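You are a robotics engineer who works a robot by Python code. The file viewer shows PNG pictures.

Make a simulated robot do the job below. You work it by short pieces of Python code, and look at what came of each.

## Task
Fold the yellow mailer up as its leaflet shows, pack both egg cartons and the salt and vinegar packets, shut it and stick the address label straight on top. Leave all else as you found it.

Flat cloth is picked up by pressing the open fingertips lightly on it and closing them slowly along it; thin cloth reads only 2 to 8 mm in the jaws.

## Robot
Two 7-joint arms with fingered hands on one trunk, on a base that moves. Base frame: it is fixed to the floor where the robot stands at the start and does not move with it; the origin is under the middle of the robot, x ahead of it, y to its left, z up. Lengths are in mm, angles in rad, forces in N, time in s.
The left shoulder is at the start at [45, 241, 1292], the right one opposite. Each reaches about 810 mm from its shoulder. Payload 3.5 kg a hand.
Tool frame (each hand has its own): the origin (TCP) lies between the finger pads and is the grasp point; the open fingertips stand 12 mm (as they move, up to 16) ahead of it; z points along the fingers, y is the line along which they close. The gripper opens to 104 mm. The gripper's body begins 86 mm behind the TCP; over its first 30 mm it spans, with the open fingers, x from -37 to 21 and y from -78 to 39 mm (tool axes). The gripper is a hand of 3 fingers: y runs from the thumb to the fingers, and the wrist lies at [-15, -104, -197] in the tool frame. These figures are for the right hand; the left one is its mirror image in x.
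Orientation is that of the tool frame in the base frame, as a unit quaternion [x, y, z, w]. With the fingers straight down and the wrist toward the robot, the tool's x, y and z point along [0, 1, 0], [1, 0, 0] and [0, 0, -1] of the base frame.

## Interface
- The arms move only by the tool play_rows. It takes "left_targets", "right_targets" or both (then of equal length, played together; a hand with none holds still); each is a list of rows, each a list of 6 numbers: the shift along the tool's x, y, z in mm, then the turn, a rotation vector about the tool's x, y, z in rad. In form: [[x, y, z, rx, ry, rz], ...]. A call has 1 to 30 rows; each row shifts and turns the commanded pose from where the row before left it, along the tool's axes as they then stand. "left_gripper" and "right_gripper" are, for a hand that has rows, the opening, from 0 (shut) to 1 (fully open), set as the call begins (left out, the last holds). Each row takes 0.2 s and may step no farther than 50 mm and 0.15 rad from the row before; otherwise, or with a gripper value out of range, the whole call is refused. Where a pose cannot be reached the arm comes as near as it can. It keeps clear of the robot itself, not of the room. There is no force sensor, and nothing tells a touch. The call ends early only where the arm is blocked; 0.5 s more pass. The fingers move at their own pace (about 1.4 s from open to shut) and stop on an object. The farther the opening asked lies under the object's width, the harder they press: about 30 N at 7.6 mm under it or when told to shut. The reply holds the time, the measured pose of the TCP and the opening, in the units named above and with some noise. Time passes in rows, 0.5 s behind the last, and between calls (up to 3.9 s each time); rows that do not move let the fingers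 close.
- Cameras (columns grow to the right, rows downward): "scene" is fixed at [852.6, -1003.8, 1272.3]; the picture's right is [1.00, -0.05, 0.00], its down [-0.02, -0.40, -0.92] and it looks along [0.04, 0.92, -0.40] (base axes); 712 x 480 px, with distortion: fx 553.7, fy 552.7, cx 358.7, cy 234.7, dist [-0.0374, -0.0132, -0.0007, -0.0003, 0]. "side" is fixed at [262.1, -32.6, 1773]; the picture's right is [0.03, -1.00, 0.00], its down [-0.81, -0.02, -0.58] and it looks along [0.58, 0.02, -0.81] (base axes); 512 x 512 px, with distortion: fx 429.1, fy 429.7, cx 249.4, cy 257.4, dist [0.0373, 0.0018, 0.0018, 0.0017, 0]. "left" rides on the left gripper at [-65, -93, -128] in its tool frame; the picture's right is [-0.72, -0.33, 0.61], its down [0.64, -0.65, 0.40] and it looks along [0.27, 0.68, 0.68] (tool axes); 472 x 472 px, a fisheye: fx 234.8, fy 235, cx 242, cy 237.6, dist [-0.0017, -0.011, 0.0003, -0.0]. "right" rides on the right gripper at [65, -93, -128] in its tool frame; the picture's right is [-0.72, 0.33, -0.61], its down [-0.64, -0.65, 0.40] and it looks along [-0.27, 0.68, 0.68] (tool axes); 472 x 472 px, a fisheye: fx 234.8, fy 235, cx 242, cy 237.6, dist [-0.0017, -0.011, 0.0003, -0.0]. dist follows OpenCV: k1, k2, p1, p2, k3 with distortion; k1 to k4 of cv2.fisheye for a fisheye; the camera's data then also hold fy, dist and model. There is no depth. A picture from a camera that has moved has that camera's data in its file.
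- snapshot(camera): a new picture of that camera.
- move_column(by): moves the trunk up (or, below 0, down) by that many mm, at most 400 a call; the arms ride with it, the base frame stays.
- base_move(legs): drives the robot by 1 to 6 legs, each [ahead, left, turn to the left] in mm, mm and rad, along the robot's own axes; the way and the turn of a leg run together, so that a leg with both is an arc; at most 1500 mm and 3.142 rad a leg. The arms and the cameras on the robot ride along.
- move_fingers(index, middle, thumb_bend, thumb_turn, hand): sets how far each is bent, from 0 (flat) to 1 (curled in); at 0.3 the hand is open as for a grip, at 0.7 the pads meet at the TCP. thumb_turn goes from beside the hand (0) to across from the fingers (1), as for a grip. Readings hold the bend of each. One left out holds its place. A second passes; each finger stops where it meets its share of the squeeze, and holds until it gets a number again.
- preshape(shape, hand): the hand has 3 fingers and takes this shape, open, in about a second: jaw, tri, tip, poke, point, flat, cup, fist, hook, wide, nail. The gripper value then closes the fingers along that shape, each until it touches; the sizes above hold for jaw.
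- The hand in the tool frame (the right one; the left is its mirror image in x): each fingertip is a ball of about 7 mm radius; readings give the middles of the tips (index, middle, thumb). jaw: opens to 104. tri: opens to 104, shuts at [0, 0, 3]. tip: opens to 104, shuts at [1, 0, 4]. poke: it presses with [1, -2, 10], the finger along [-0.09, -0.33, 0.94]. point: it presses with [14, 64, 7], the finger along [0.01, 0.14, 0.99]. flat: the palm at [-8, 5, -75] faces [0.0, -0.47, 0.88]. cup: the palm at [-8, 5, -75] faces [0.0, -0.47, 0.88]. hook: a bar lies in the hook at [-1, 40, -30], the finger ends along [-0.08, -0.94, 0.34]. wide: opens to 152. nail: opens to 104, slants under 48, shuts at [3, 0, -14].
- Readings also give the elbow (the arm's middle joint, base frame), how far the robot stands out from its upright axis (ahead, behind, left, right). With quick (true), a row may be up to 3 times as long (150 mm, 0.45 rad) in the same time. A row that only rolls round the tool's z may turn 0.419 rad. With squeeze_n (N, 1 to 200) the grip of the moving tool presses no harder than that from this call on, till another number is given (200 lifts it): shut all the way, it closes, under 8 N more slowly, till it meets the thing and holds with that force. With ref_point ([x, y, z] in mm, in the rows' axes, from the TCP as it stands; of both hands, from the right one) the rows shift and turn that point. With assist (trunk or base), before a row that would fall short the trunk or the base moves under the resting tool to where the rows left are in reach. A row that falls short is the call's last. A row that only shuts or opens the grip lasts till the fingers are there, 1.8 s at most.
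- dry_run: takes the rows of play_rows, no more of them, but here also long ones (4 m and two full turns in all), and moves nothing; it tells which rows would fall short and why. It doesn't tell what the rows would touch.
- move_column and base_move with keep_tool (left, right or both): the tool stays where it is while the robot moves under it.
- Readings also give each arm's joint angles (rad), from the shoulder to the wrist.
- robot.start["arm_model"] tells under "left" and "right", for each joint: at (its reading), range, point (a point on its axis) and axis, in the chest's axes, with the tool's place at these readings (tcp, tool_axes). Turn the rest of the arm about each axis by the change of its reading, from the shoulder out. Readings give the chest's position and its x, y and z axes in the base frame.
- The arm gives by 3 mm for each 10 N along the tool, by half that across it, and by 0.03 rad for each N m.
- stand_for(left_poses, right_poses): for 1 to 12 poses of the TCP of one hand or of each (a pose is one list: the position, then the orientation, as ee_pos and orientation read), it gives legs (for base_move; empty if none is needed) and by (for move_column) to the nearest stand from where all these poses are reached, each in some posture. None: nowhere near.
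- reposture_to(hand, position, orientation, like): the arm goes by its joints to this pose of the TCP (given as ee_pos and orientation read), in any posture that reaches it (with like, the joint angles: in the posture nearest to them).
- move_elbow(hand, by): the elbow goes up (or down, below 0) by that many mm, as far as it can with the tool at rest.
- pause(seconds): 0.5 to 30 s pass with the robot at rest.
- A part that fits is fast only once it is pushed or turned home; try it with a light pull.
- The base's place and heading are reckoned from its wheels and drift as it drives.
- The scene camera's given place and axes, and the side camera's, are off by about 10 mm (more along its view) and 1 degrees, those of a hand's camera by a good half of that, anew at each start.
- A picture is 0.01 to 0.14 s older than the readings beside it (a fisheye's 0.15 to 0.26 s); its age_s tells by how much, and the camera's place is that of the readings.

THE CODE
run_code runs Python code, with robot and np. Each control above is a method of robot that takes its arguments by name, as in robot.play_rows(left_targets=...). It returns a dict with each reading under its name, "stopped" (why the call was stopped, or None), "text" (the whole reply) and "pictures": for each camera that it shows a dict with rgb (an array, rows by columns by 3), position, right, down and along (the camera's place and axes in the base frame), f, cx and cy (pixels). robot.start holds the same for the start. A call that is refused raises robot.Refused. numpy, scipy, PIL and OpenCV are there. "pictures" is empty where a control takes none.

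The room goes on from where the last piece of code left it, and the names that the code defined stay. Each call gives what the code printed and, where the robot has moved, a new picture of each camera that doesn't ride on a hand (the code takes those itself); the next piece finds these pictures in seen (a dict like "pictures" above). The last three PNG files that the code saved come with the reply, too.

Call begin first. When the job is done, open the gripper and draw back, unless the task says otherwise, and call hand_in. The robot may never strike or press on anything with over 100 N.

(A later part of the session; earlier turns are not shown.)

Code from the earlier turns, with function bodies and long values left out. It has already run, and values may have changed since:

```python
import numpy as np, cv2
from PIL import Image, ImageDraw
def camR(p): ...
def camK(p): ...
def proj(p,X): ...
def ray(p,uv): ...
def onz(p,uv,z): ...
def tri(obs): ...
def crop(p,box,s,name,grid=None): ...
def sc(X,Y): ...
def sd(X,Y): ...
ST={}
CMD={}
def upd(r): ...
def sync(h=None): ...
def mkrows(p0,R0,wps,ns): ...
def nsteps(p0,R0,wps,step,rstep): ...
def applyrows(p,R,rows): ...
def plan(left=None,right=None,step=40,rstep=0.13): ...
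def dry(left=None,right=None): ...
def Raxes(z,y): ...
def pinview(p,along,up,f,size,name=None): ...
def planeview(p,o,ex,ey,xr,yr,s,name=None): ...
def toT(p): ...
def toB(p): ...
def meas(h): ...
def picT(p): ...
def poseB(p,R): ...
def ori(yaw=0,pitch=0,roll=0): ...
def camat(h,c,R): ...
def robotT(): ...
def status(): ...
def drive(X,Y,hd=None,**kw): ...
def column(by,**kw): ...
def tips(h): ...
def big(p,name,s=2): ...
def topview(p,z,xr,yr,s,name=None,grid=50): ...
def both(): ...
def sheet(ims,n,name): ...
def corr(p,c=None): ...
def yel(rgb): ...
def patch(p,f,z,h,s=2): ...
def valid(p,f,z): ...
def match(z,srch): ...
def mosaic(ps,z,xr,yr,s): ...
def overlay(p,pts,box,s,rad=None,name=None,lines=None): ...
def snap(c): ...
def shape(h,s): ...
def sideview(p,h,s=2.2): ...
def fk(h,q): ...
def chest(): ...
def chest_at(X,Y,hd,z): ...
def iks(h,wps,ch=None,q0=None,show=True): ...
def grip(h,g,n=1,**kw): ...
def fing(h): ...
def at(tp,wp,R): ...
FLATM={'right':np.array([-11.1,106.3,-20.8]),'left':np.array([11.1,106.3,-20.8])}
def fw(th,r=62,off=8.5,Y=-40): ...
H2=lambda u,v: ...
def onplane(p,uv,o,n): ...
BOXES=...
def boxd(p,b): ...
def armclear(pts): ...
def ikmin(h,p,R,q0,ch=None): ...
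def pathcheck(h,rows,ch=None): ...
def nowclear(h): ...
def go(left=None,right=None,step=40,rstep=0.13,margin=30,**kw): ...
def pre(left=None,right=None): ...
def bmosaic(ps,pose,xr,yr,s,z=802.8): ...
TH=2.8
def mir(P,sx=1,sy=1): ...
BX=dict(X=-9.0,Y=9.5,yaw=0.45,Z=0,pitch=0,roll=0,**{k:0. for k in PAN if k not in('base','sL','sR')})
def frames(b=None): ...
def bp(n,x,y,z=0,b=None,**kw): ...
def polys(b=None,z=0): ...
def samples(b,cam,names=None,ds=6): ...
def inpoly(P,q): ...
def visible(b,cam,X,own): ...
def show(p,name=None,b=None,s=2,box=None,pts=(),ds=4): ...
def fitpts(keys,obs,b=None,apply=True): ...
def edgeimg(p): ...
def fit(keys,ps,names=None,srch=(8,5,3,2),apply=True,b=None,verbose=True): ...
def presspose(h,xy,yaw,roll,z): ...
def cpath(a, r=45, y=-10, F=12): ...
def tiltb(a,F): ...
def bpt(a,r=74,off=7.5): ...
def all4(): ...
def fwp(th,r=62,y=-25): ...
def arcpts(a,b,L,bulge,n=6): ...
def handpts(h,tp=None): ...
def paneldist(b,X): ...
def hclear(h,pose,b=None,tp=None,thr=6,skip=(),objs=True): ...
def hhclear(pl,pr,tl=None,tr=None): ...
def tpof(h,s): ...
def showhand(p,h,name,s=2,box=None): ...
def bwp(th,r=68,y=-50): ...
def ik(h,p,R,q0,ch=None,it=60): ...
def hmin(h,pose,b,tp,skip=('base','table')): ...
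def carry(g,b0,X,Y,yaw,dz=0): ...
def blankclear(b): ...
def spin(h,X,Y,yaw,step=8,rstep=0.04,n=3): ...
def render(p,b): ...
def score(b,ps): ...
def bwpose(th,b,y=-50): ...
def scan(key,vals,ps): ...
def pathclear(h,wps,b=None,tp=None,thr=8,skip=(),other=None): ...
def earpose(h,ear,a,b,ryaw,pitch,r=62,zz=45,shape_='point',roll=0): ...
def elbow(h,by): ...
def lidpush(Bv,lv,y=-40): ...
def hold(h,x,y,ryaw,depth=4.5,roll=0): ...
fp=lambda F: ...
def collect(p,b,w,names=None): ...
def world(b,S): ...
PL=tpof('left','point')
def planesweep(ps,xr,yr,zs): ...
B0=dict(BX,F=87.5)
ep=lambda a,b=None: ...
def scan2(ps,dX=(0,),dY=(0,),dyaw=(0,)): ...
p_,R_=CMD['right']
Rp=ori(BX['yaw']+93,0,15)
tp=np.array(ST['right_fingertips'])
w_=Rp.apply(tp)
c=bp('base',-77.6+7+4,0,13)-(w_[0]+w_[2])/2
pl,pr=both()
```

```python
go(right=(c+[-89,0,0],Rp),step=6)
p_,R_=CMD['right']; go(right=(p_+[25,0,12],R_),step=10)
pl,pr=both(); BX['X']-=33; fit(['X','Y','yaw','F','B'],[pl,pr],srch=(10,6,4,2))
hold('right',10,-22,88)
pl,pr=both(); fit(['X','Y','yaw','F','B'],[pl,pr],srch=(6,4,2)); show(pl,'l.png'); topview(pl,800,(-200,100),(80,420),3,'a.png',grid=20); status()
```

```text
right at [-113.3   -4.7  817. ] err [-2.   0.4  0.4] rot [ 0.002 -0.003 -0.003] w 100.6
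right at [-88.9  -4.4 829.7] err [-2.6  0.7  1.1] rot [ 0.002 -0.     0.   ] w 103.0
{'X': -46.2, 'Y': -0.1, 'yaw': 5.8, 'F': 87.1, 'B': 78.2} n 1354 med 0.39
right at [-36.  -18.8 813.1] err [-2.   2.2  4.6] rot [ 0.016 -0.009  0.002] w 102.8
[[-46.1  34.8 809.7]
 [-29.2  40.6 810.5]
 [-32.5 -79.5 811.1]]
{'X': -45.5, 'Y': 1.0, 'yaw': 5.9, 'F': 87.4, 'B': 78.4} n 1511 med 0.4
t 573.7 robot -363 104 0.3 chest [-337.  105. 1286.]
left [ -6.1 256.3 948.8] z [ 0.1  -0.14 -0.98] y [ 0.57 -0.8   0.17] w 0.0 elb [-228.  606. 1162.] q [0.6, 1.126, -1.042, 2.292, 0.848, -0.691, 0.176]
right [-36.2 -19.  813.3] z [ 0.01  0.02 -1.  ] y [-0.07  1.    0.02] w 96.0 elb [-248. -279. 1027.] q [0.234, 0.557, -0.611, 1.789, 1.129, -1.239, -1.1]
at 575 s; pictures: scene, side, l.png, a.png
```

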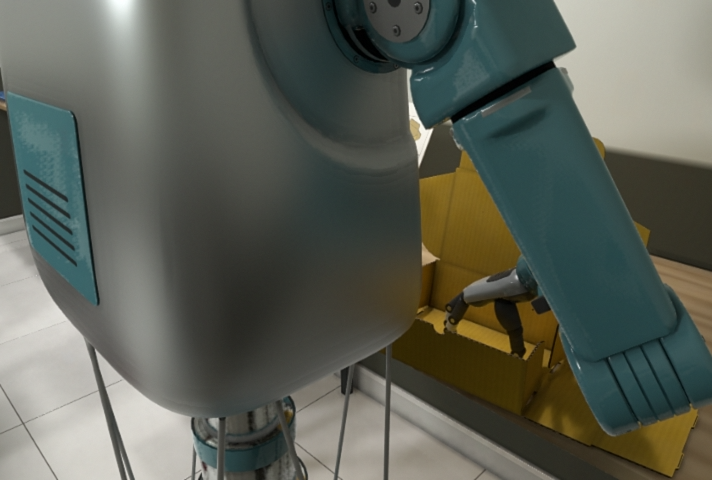

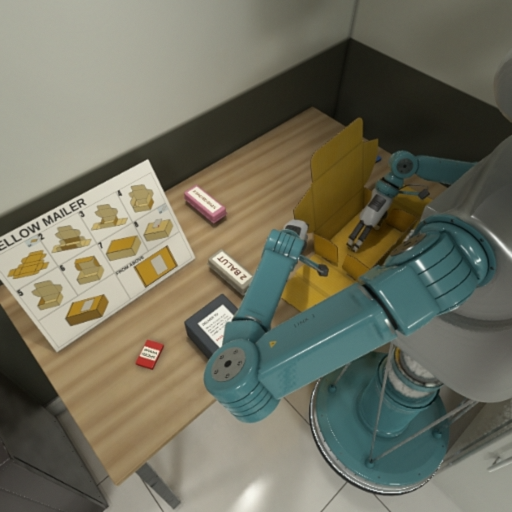

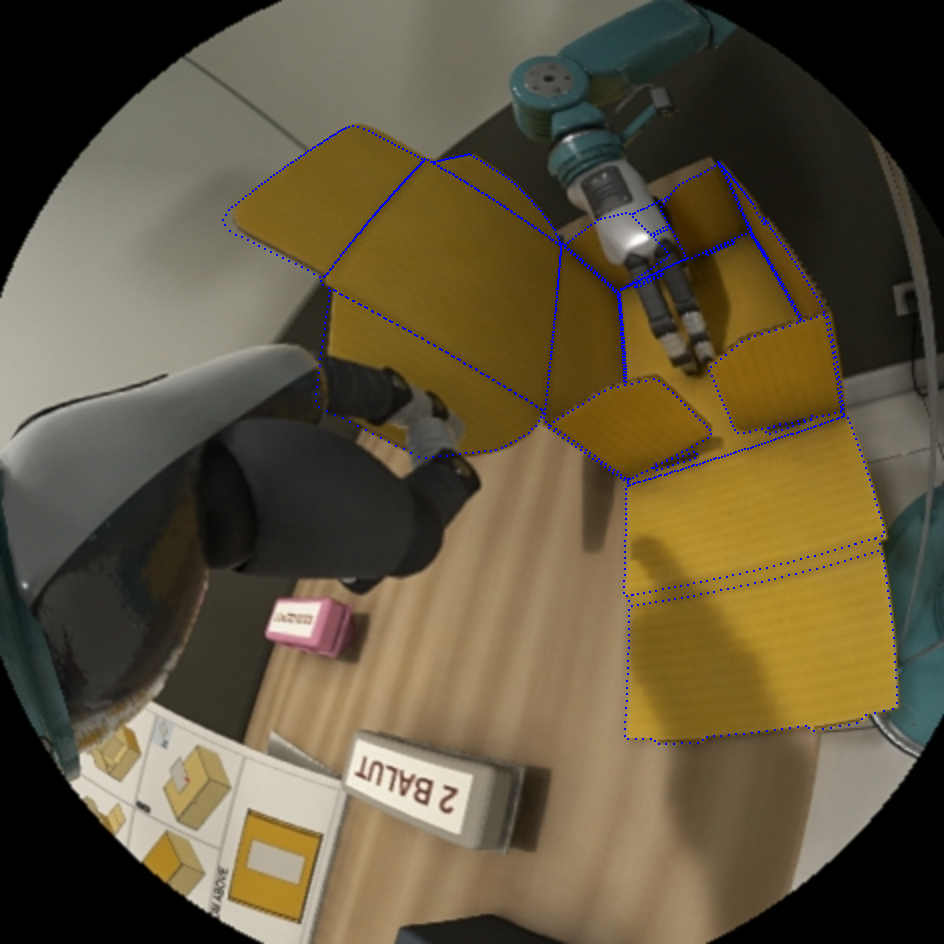

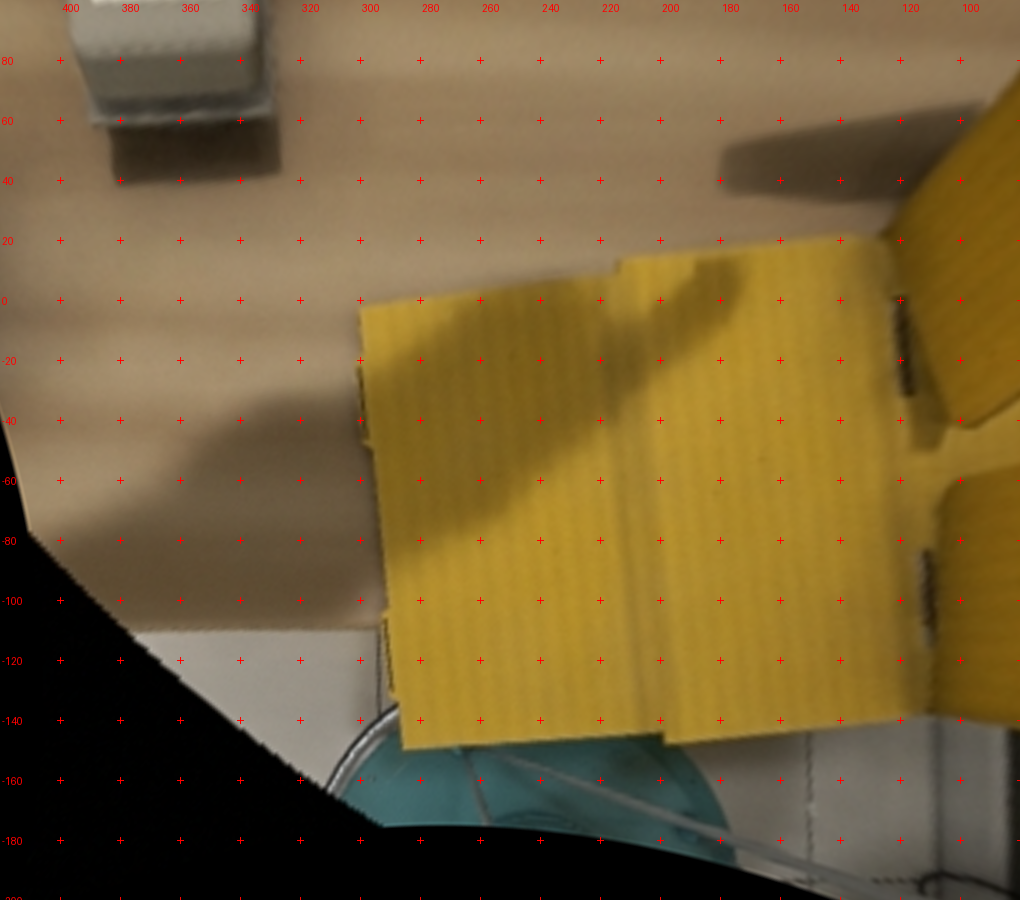

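```python
fit(['X','Y','yaw','F','B','lid'],[pl,pr],srch=(6,4,2)); B0=dict(BX)
Rw=ori(B0['yaw']-75,25)
wp=lambda Bv,y=165: at(PL[0],bp('wL',163+70,y,-TH-7,B0,B=Bv),Rw)
w=[at(PL[0],bp('wL',163+70,235,-10),Rw),wp(B0['B']-7,225),wp(B0['B']-7)]
pathclear('left',w,thr=12); print(hclear('left',wp(90),dict(B0,B=90))); pre(left=w+[wp(90)])
go(left=w,step=20,check=True); go(left=[wp(84),wp(90)],step=6)
go(left=[wp(80),wp(80,230),at(PL[0],(0,230,960),ori(-58,15))],step=15)
pl,pr=both(); BX['B']=88; fit(['X','Y','yaw','F','B','lid','wL','eFL','eBL'],[pl,pr],srch=(8,6,4,2)); show(pl,'l.png');
```

```text
{'X': -45.5, 'Y': 1.3, 'yaw': 5.9, 'F': 87.4, 'B': 78.6, 'lid': -4.2} n 1503 med 0.39
left path: [('index~wL', 6.0)] other hand (184, 'index_tip', 'middle')
index~wL:-6 index_d~wL:-3 index_tip~wL:-1
left ((101.60022675975301, 'printer'), np.float64(5.552424322952772e-13), array([-209.,  597., 1156.]), array([ 0.72,  1.07, -1.24,  1.97,  1.87, -0.34, -1.  ]))
every row is in reach
left at [ 67.2 236.5 915.8] err [-1.4 -1.8  0. ] rot [0.002 0.006 0.006] w 0.0
left at [ 20.3 232.9 928. ] err [-0.9 -0.5  0.1] rot [0.002 0.004 0.007] w 0.0
left at [-23.3 287.6 943.9] err [-1.9 -1.4  0.2] rot [0.003 0.001 0.003] w 0.0
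{'X': -45.9, 'Y': 1.5, 'yaw': 5.9, 'F': 87.1, 'B': 84.9, 'lid': -2.4, 'wL': -1.2, 'eFL': 95.5, 'eBL': 93.1} n 1511 med 0.39
at 589 s; pictures: scene, side, l.png
```

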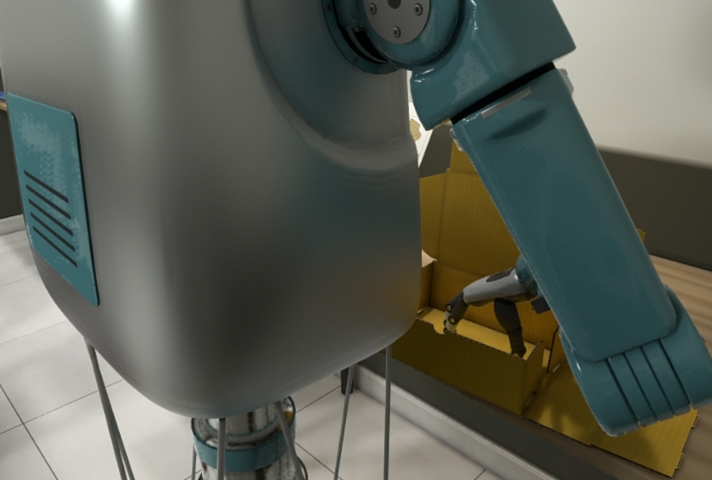

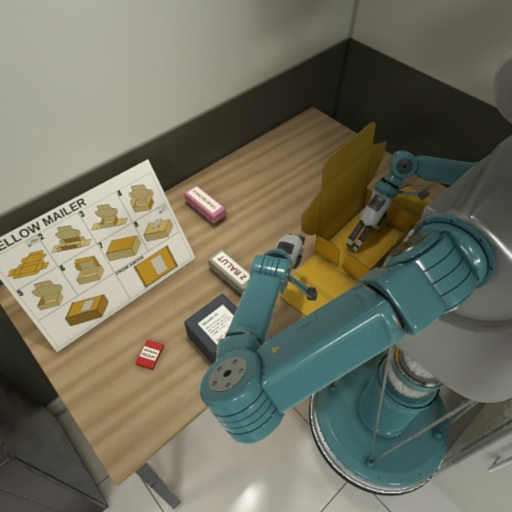

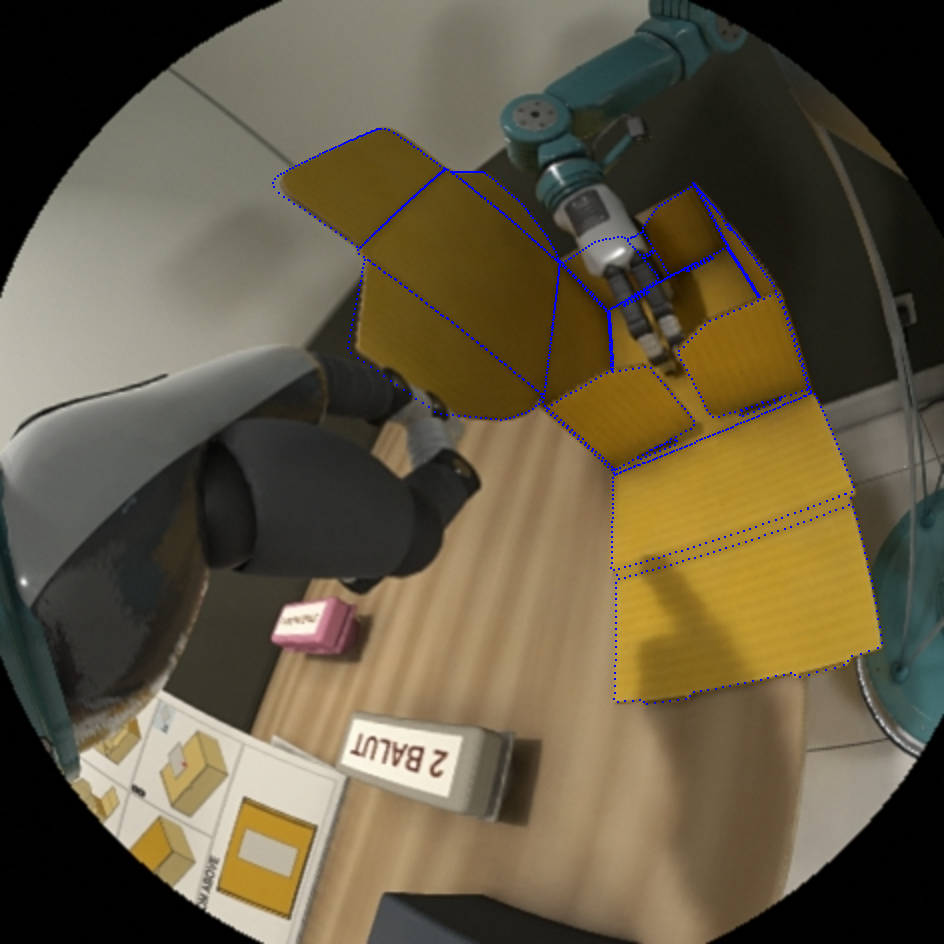

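```python
import glob
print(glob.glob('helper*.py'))
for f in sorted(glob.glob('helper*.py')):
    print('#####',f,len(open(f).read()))
status()
print(BX)
```

```text
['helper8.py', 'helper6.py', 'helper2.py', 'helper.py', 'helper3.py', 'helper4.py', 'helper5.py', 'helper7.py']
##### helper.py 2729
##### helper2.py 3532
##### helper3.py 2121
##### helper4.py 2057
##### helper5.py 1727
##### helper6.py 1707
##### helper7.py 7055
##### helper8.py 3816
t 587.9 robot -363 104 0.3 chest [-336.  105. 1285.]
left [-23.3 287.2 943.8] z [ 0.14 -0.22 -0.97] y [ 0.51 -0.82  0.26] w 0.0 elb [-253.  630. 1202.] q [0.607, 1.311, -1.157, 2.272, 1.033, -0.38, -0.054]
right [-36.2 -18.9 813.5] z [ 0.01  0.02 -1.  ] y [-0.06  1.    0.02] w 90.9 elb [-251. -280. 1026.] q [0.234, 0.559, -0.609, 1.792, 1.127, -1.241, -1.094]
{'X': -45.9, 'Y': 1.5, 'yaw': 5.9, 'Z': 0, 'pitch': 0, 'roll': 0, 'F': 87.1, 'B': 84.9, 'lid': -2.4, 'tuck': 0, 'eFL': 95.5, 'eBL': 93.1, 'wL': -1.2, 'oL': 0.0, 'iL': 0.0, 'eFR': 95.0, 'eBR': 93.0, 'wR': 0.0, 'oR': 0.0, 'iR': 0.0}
at 589 s; pictures: none, as the robot has not moved
```

```python
pl,pr=both()
ps=snap('scene'); pd=snap('side')
sheet([show(pl,None),show(pr,None)],2,'a.png')
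sheet([Image.fromarray(ps['rgb']),Image.fromarray(pd['rgb'])],2,'b.png')
status(); fing('right'); fing('left')
```

```text
Traceback (most recent call last):
  File "code88", line 4, in <module>
    sheet([Image.fromarray(ps['rgb']),Image.fromarray(pd['rgb'])],2,'b.png')
    ~~~~~^^^^^^^^^^^^^^^^^^^^^^^^^^^^^^^^^^^^^^^^^^^^^^^^^^^^^^^^^^^^^^^^^^^
  File "code13", line 7, in sheet
    Image.fromarray(np.concatenate([np.concatenate(ims[i:i+n],1) for i in range(0,len(ims),n)],0)).save(name)
                                    ~~~~~~~~~~~~~~^^^^^^^^^^^^^^
ValueError: all the input array dimensions except for the concatenation axis must match exactly, but along dimension 0, the array at index 0 has size 480 and the array at index 1 has size 512
at 595 s; pictures: scene, side, a.png
```

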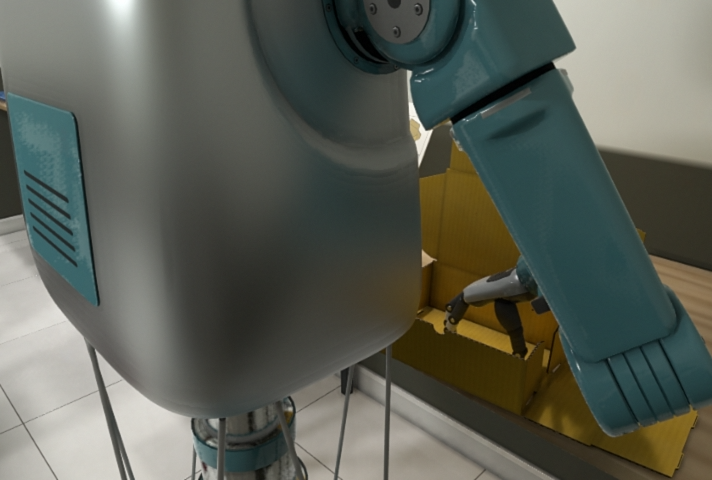

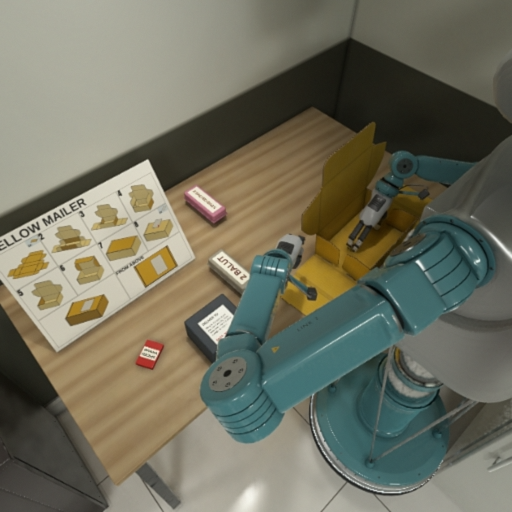

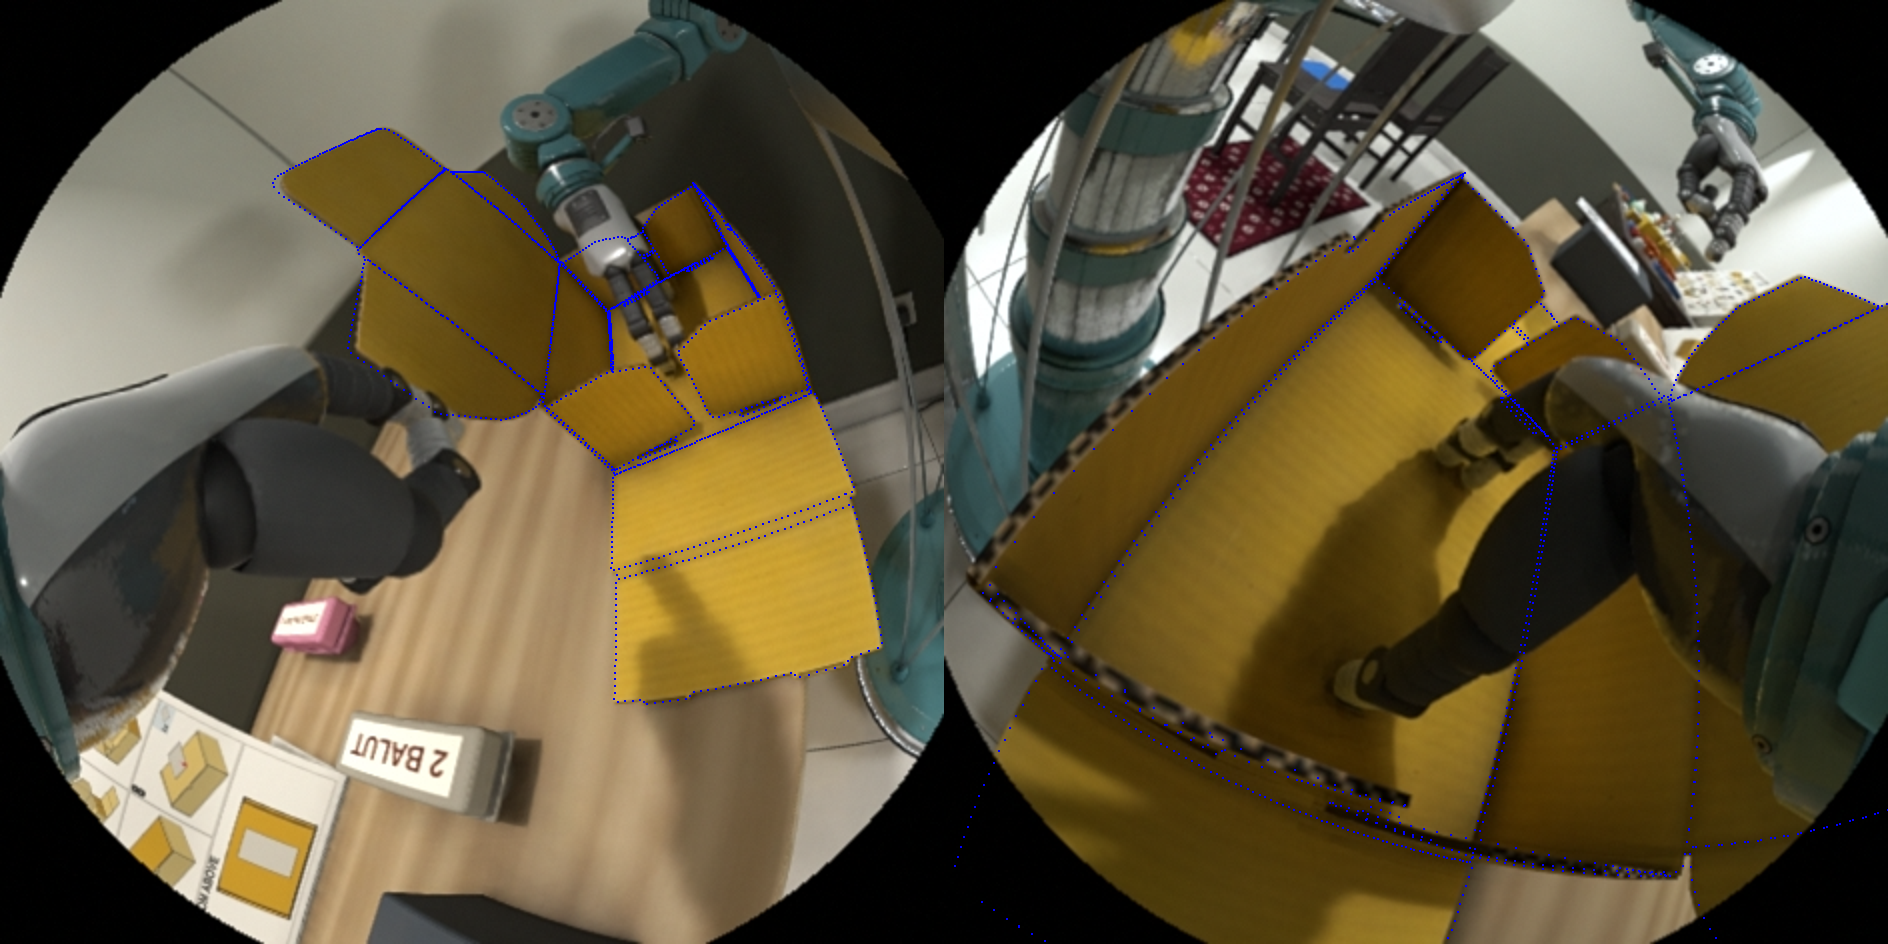

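```python
fit(['X','Y','yaw','F','B','lid','eFL','eBL','eFR','eBR'],[pl,pr],srch=(4,3,2))
p,R=CMD['right']; print(p,tips('right'))
go(right=(p+[0,0,22],R),step=15)
grip('right',0.5,5)
print(ST['right_fingertips'],ST['right_width'])
q=bp('base',0,-48)
P=presspose('right',q[:2],BX['yaw']+88,0,809.8+12)
print(P, P[0]+P[1].apply(np.array(ST['right_fingertips'])))
print(hclear('right',P,thr=15))
```

```text
{'X': -45.9, 'Y': 1.6, 'yaw': 5.9, 'F': 87.1, 'B': 84.8, 'lid': -2.3, 'eFL': 95.0, 'eBL': 93.3, 'eFR': 95.4, 'eBR': 91.9} n 1517 med 0.4
[-34.028 -20.977 808.482] [[-45.817  39.85  811.804]
 [-29.617  40.517 810.507]
 [-34.392 -74.372 811.523]]
right at [-37.5 -20.7 830.9] err [-3.5  0.3  0.4] rot [-0.001 -0.003 -0.007] w 96.3
[[5.9, 32.5, 4.1], [-10.9, 33.1, 4.0], [-0.4, -34.9, 3.5]] 51.9
(array([-40.966, -46.146, 825.616]), Rotation.from_matrix(array([[-0.998, -0.068, -0.001],
                            [-0.068,  0.998,  0.009],
                            [-0.   ,  0.009, -1.   ]]))) [[-49.065 -14.088 821.8  ]
 [-32.345 -12.347 821.905]
 [-38.195 -80.906 821.812]]
thumb~eFR:8 index_tip~base:12 thumb_tip~base:12 middle_tip~base:12 index_tip~table:15 thumb_tip~table:15 middle_tip~table:15
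at 600 s; pictures: scene, side
```

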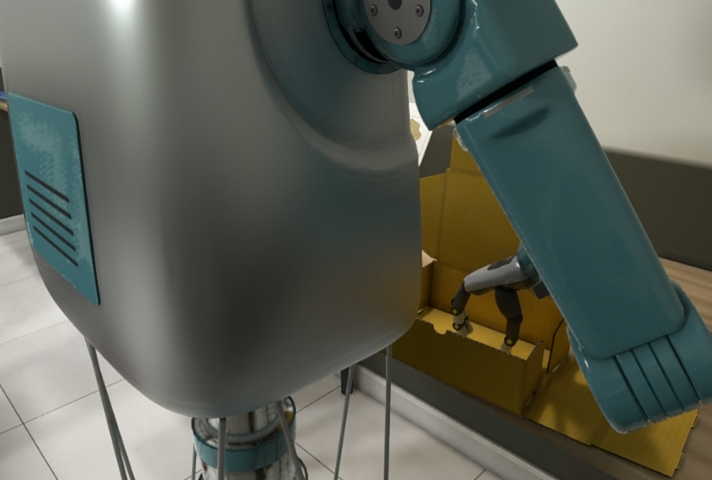

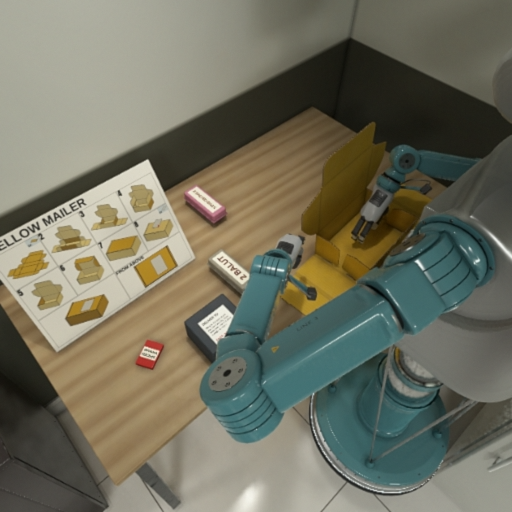

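```python
q=bp('base',6,-42)
P1=presspose('right',q[:2],BX['yaw']+88,0,809.8+10); P2=presspose('right',q[:2],BX['yaw']+88,0,809.8-4.5)
print(hclear('right',P2,thr=15))
go(right=P1,step=15); go(right=P2,step=6); print(tips('right'))
shape('left','flat'); upd(robot.pause(seconds=1.5)); print(ST['left_fingertips'])
FLt=np.array(ST['left_fingertips'],float)
def flatpose(h,wp_,yaw,pitch,roll=0):
    return at(FLATM[h],wp_,ori(yaw,pitch,roll))
for th in (0,15,30,45,60,75,90):
    b=dict(BX,oL=th)
    w=bp('oL',-62,124+60,-TH-7,b)
    if th==0: w=w-[0,0,10]
    P=flatpose('left',w,-57,25)
    print(th,w.round(),P[0].round(),hclear('left',P,b,FLt,thr=12), hhclear(P,CMD['right'],FLt))
    iks('left',[P])
```

```text
index_tip~base:-4 thumb_tip~base:-4 middle_tip~base:-4 index_tip~table:-2 thumb_tip~table:-2 middle_tip~table:-2 index_d~base:5 middle_d~base:5 thumb_d~base:7 index_d~table:8 middle_d~table:8 thumb_d~table:9 thumb~eFR:14
right at [-38.  -39.2 825.5] err [-2.4  0.4  1.9] rot [-0.001 -0.003 -0.007] w 51.9
right at [-38.4 -37.9 814.5] err [-2.8  1.7  5.4] rot [-0.004 -0.006 -0.007] w 52.3
[[-46.268  -6.254 809.99 ]
 [-29.571  -4.128 810.696]
 [-37.14  -73.324 810.655]]
[[-11.9, 97.2, -24.2], [10.6, 106.8, -19.8], [-41.0, 55.7, -46.9]]
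0 [-126.  178.  783.] [-183.  246.  719.] middle~iL:0 middle~sL:2 middle~oL:3 middle_d~oL:6 index_d~oL:7 index~oL:8 middle_tip~table:9 middle_d~sL:10 middle_tip~oL:11 index~sL:12 index_tip~oL:12 (184, 'middle_tip', 'index')
left [-183.  246.  719.] err 0.0 q [-0.17  0.86 -1.06  1.65  0.49  0.3  -0.23] elb [-356.  558. 1070.] wr [-268.  403.  854.]
15 [-126.  178.  809.] [-183.  246.  745.] middle_d~oL:-1 middle~sL:-1 middle~oL:-0 middle~iL:-0 middle_tip~oL:0 index_d~oL:3 index_tip~oL:3 middle_d~sL:4 index~oL:6 index~sL:10 middle_d~iL:11 index_d~sL:11 middle_tip~table:11 (180, 'middle_tip', 'index')
left [-183.  246.  745.] err 0.0 q [-0.25  0.9  -0.97  1.78  0.48  0.23 -0.23] elb [-367.  568. 1083.] wr [-268.  403.  880.]
30 [-126.  174.  824.] [-183.  242.  760.] middle_tip~oL:0 middle_d~oL:2 index_tip~oL:2 index_d~oL:4 middle~sL:5 middle~oL:5 middle_d~sL:7 middle~iL:7 index~oL:8 index_d~sL:11 index~sL:12 (174, 'middle_tip', 'index')
left [-183.  242.  760.] err 0.0 q [-0.31  0.91 -0.9   1.85  0.43  0.18 -0.2 ] elb [-376.  571. 1088.] wr [-267.  399.  895.]
45 [-125.  167.  838.] [-182.  234.  774.] middle_tip~oL:-0 index_tip~oL:2 middle_d~oL:5 index_d~oL:5 middle_d~sL:10 index~oL:11 middle~oL:11 middle~sL:11 (166, 'middle_tip', 'index')
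left [-182.  234.  774.] err 0.0 q [-0.36  0.9  -0.83  1.92  0.35  0.11 -0.13] elb [-385.  570. 1090.] wr [-267.  392.  909.]
60 [-124.  156.  849.] [-181.  223.  785.] middle_tip~oL:-1 index_tip~oL:2 index_d~oL:7 middle_d~oL:7 (156, 'middle_tip', 'index')
left [-181.  223.  785.] err 0.0 q [-0.39  0.88 -0.79  1.97  0.24  0.05 -0.05] elb [-391.  566. 1088.] wr [-265.  381.  920.]
75 [-123.  142.  857.] [-180.  209.  793.] middle_tip~oL:-1 index_tip~oL:1 index_d~oL:9 middle_d~oL:9 (144, 'middle_tip', 'index')
left [-180.  209.  793.] err 0.0 q [-0.4   0.85 -0.79  2.01  0.14 -0.    0.03] elb [-395.  560. 1083.] wr [-264.  367.  928.]
90 [-121.  127.  861.] [-178.  194.  798.] middle_tip~oL:-1 index_tip~oL:1 index_tip~eFL:3 index_tip~F:4 middle_tip~eFL:5 middle_d~oL:10 index_d~oL:10 (130, 'middle_tip', 'index')
left [-178.  194.  798.] err 0.0 q [-0.38  0.81 -0.8   2.03  0.07 -0.06  0.09] elb [-396.  552. 1075.] wr [-262.  352.  932.]
at 604 s; pictures: scene, side
```

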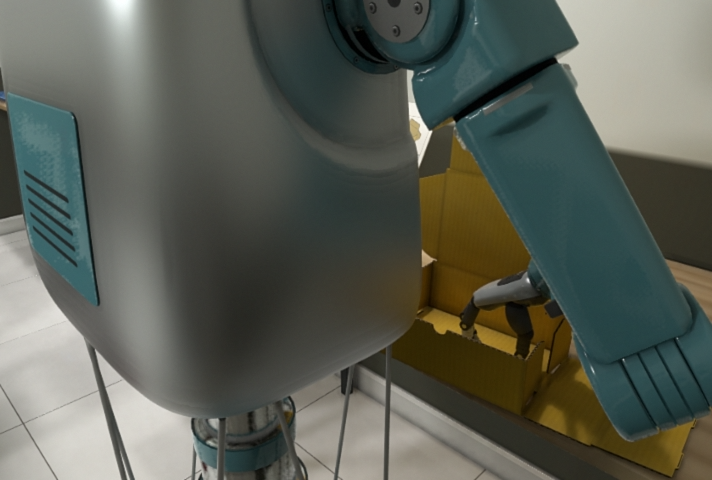

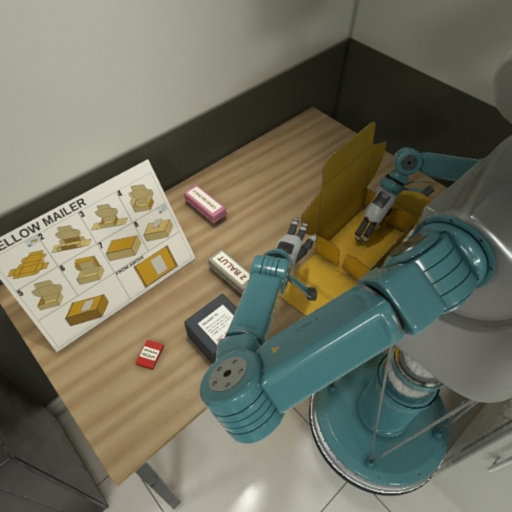

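```python
print(tips('left'))
W=[flatpose('left',[-60,225,960],-57,25),flatpose('left',[-178,225,900],-57,25),flatpose('left',[-178,225,776],-57,25),flatpose('left',[-128,182,776],-57,25)]
pathclear('left',W,None,FLt,12,(),CMD['right'])
pre(left=W)
```

```text
[[  13.981  207.608  991.962]
 [  38.574  210.744  990.188]
 [ -35.08   231.055 1003.255]]
left path: [('middle~iL', 7.0), ('middle~sL', 10.0), ('middle_tip~wL', 11.0), ('middle~oL', 11.0), ('middle_tip~table', 11.0)] other hand (189, 'middle_tip', 'index')
left ((96.51423514038359, 'table'), np.float64(2.5926191434365017e-10), array([-386.,  542., 1062.]), array([-0.32,  0.77, -0.82,  1.61, -0.09,  0.3 ,  0.25]))
every row is in reach
at 604 s; pictures: scene, side
```

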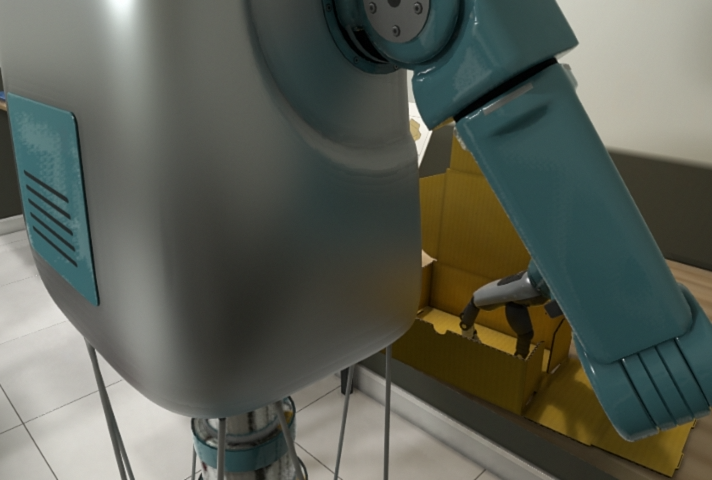

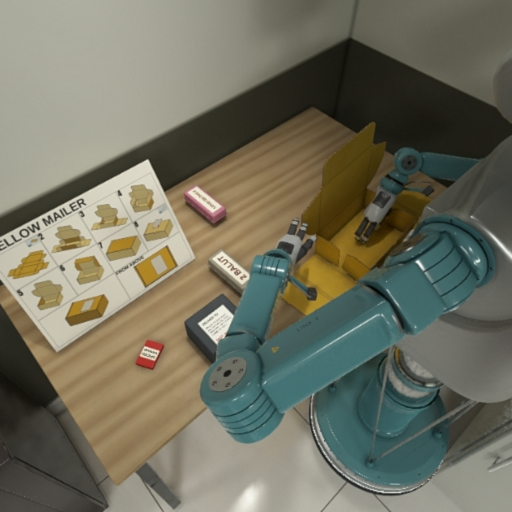

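```python
W[0]=flatpose('left',[-60,240,965],-57,25)
go(left=W[:2],step=30); go(left=W[2],step=20)
print(tips('left'))
pl,pr=both()
sheet([show(pl,None,pts=tips('left')),show(pr,None)],2,'a.png'); status()
```

```text
left at [-237.   291.7  835.7] err [-2.  -0.7 -0.5] rot [0.    0.    0.009] w 0.0
left at [-235.8  290.6  713.2] err [-0.8 -1.8  1. ] rot [0.    0.002 0.009] w 0.0
[[-202.576  219.05   776.12 ]
 [-177.986  222.667  776.137]
 [-252.894  242.342  779.271]]
t 609.4 robot -363 104 0.3 chest [-337.  105. 1285.]
left [-235.7  290.8  713.5] z [ 0.23 -0.35 -0.91] y [ 0.5  -0.76  0.42] w 0.0 elb [-415.  557. 1086.] q [-0.483, 0.834, -0.744, 1.587, 0.005, 0.45, 0.119]
right [-36.5 -36.9 813.7] z [ 0.01  0.01 -1.  ] y [-0.06  1.    0.01] w 52.3 elb [-253. -292. 1031.] q [0.227, 0.6, -0.593, 1.806, 1.15, -1.244, -1.107]
at 609 s; pictures: scene, side, a.png
```

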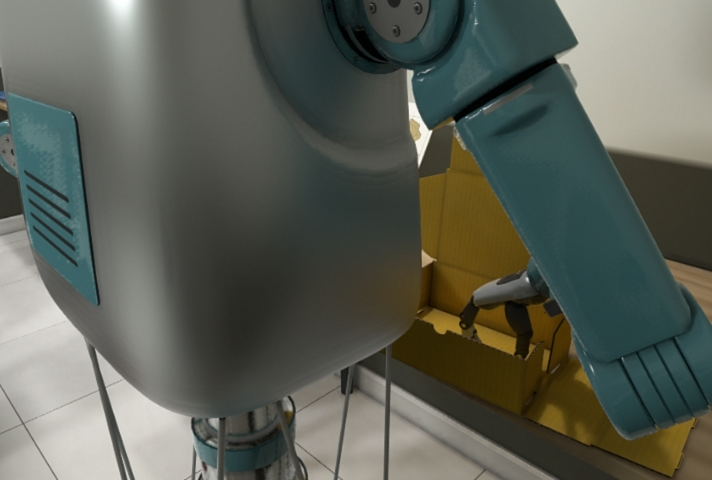

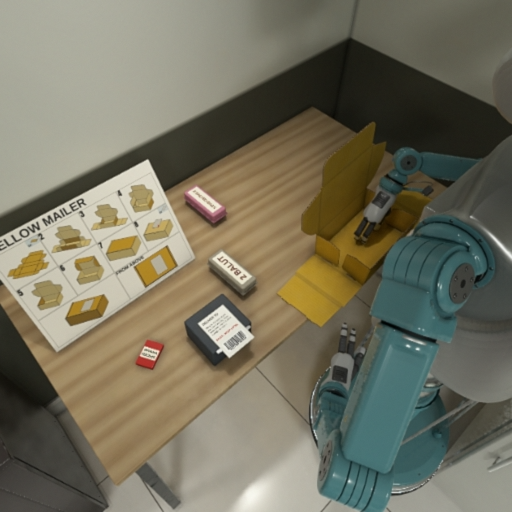

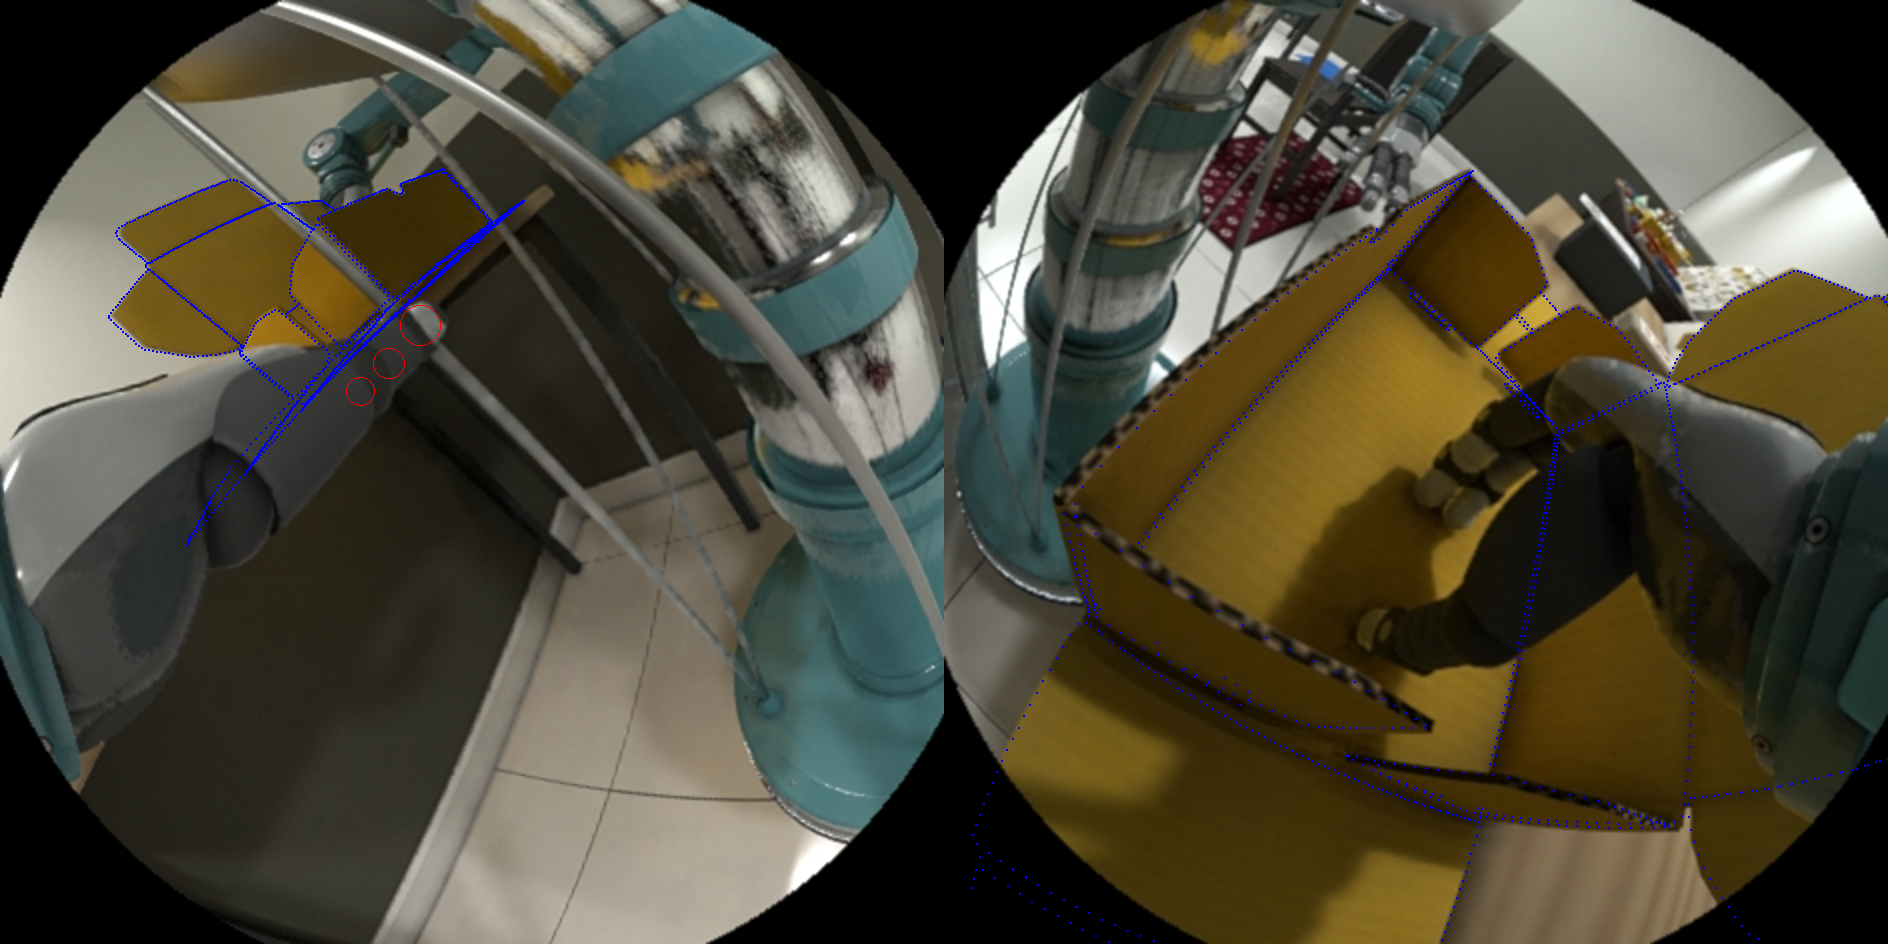

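```python
def owp(side,th,x,r=60,b=None,off=0):
    s=1 if side=='L' else -1
    b=dict(b or BX); b['o'+side]=th
    return bp('o'+side,x,s*(124+r),-TH-7-off,b),b
W=[flatpose('left',[-127,181,776],-57,25)]
for th,x,yw in ((8,-62,-57),(20,-62,-57),(32,-55,-60),(45,-40,-65)):
    w,b=owp('L',th,x); P=flatpose('left',w,yw,25); W.append(P)
    print(th,w.round(),hclear('left',P,b,FLt,thr=10))
go(left=W[0],step=15)
go(left=W[1:],step=6)
pl,pr=both(); pd=snap('side')
BX['oL']=45
sheet([show(pl,None,pts=tips('left')),show(pr,None)],2,'a.png')
```

```text
8 [-127.  179.  801.] middle~iL:-4 middle~sL:-4 middle~oL:-3 middle_d~oL:-2 middle_tip~oL:1 index_d~oL:2 index_tip~oL:3 middle_d~sL:4 index~oL:6 middle_tip~table:10
20 [-126.  178.  814.] middle_d~oL:0 middle_tip~oL:0 middle~sL:1 middle~oL:2 index_tip~oL:3 middle~iL:3 index_d~oL:3 middle_d~sL:5 index~oL:7
32 [-119.  174.  826.] index_d~oL:-0 middle_tip~oL:0 index_tip~oL:0 middle_d~oL:3 index~oL:3 index~sL:5 index_d~sL:6 middle~sL:7 middle~oL:7 index~iL:7 middle_d~sL:7 middle~iL:8
45 [-103.  169.  838.] middle_tip~oL:-0 index_tip~oL:2 index_d~oL:3 middle_d~oL:5 index_d~sL:7 index~sL:7 index~oL:7 index~iL:8 middle_d~sL:10
left at [-184.4  246.1  710.9] err [-0.4 -2.3 -1.3] rot [0.    0.002 0.009] w 0.0
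left at [-150.8  243.   772.8] err [-0.3 -0.6 -1.3] rot [ 0.002 -0.002  0.003] w 95.8
at 615 s; pictures: scene, side, a.png
```

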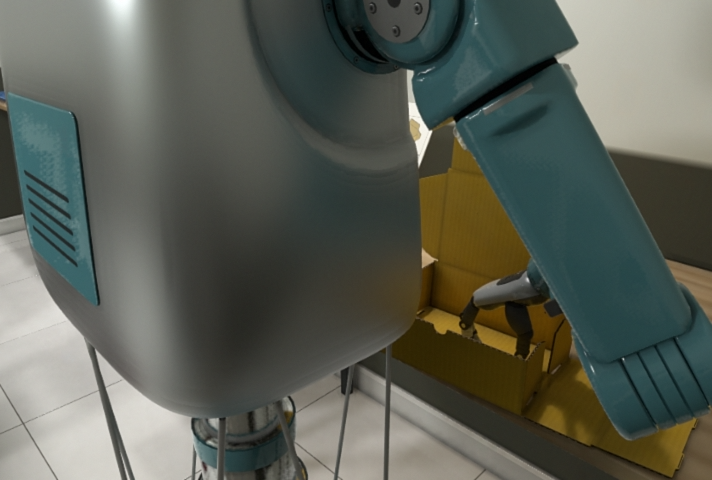

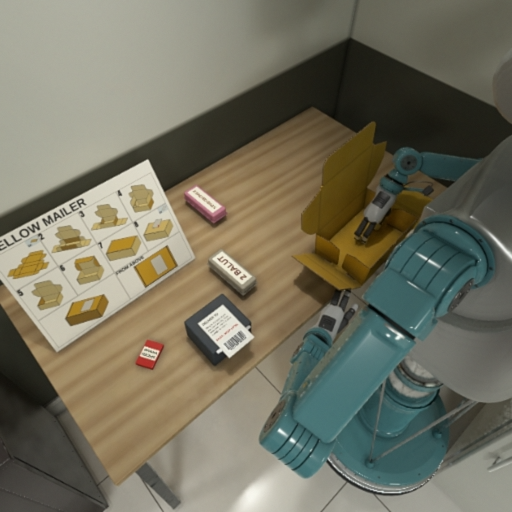

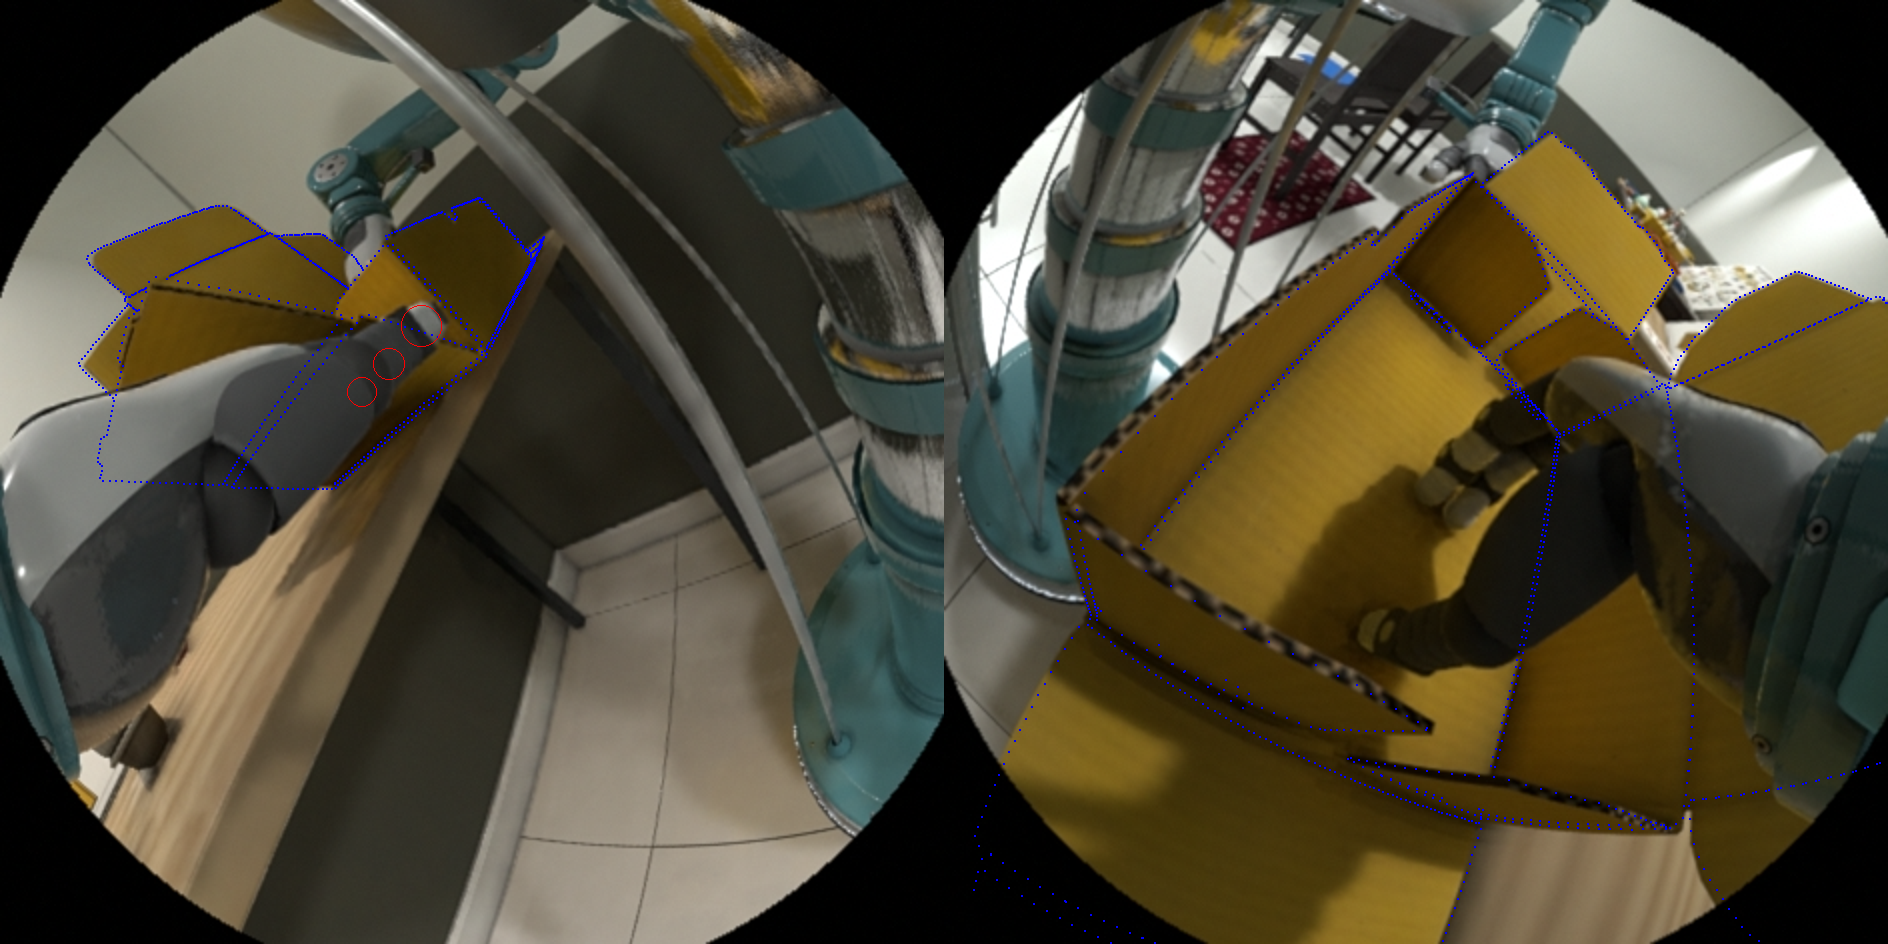

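```python
BOXES['label']=((-85,432,845),(-40,525,888))
W=[]
for th,x,yw in ((55,-30,-66),(65,-20,-66),(75,-12,-66),(83,-8,-66),(89,-8,-66)):
    w,b=owp('L',th,x); P=flatpose('left',w,yw,25); W.append(P)
    print(th,w.round(),hclear('left',P,b,FLt,thr=12))
pre(left=W)
go(left=W,step=6)
pl,pr=both(); pd=snap('side')
BX['oL']=89
fit(['X','Y','yaw','F','B','oL','iL'],[pl,pr],srch=(5,3,2))
sheet([show(pl,None,pts=tips('left')),show(pr,None)],2,'a.png')
```

```text
55 [-93. 163. 846.] middle_tip~oL:-0 index_tip~oL:2 index_d~oL:6 middle_d~oL:7 index_d~sL:9 middle_d~sL:12 index~sL:12 index~oL:12
65 [-82. 156. 852.] middle_tip~oL:-1 index_tip~oL:2 index_d~oL:8 middle_d~oL:8 index_d~sL:11
75 [-73. 147. 857.] middle_tip~oL:-1 index_tip~oL:2 index_d~oL:9 middle_d~oL:10
83 [-68. 140. 860.] middle_tip~oL:-1 index_tip~oL:2 middle_d~oL:10 index_d~oL:10
89 [-68. 134. 861.] middle_tip~oL:-1 index_tip~oL:2 middle_tip~eFL:10 middle_d~oL:11 index_d~oL:11 index_tip~eFL:11
left ((63.52129343600468, 'label'), np.float64(5.356102114609782e-13), array([-281.,  579., 1094.]), array([ 0.22,  0.97, -1.26,  1.91, -0.01,  0.04,  0.46]))
every row is in reach
left at [-114.   208.1  798.3] err [-0.7 -0.9  0.8] rot [-0.007  0.003  0.002] w 95.8
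{'X': -45.4, 'Y': 0.7, 'yaw': 5.3, 'F': 87.6, 'B': 84.9, 'oL': 92.4, 'iL': -6.7} n 1178 med 0.44
at 620 s; pictures: scene, side, a.png
```

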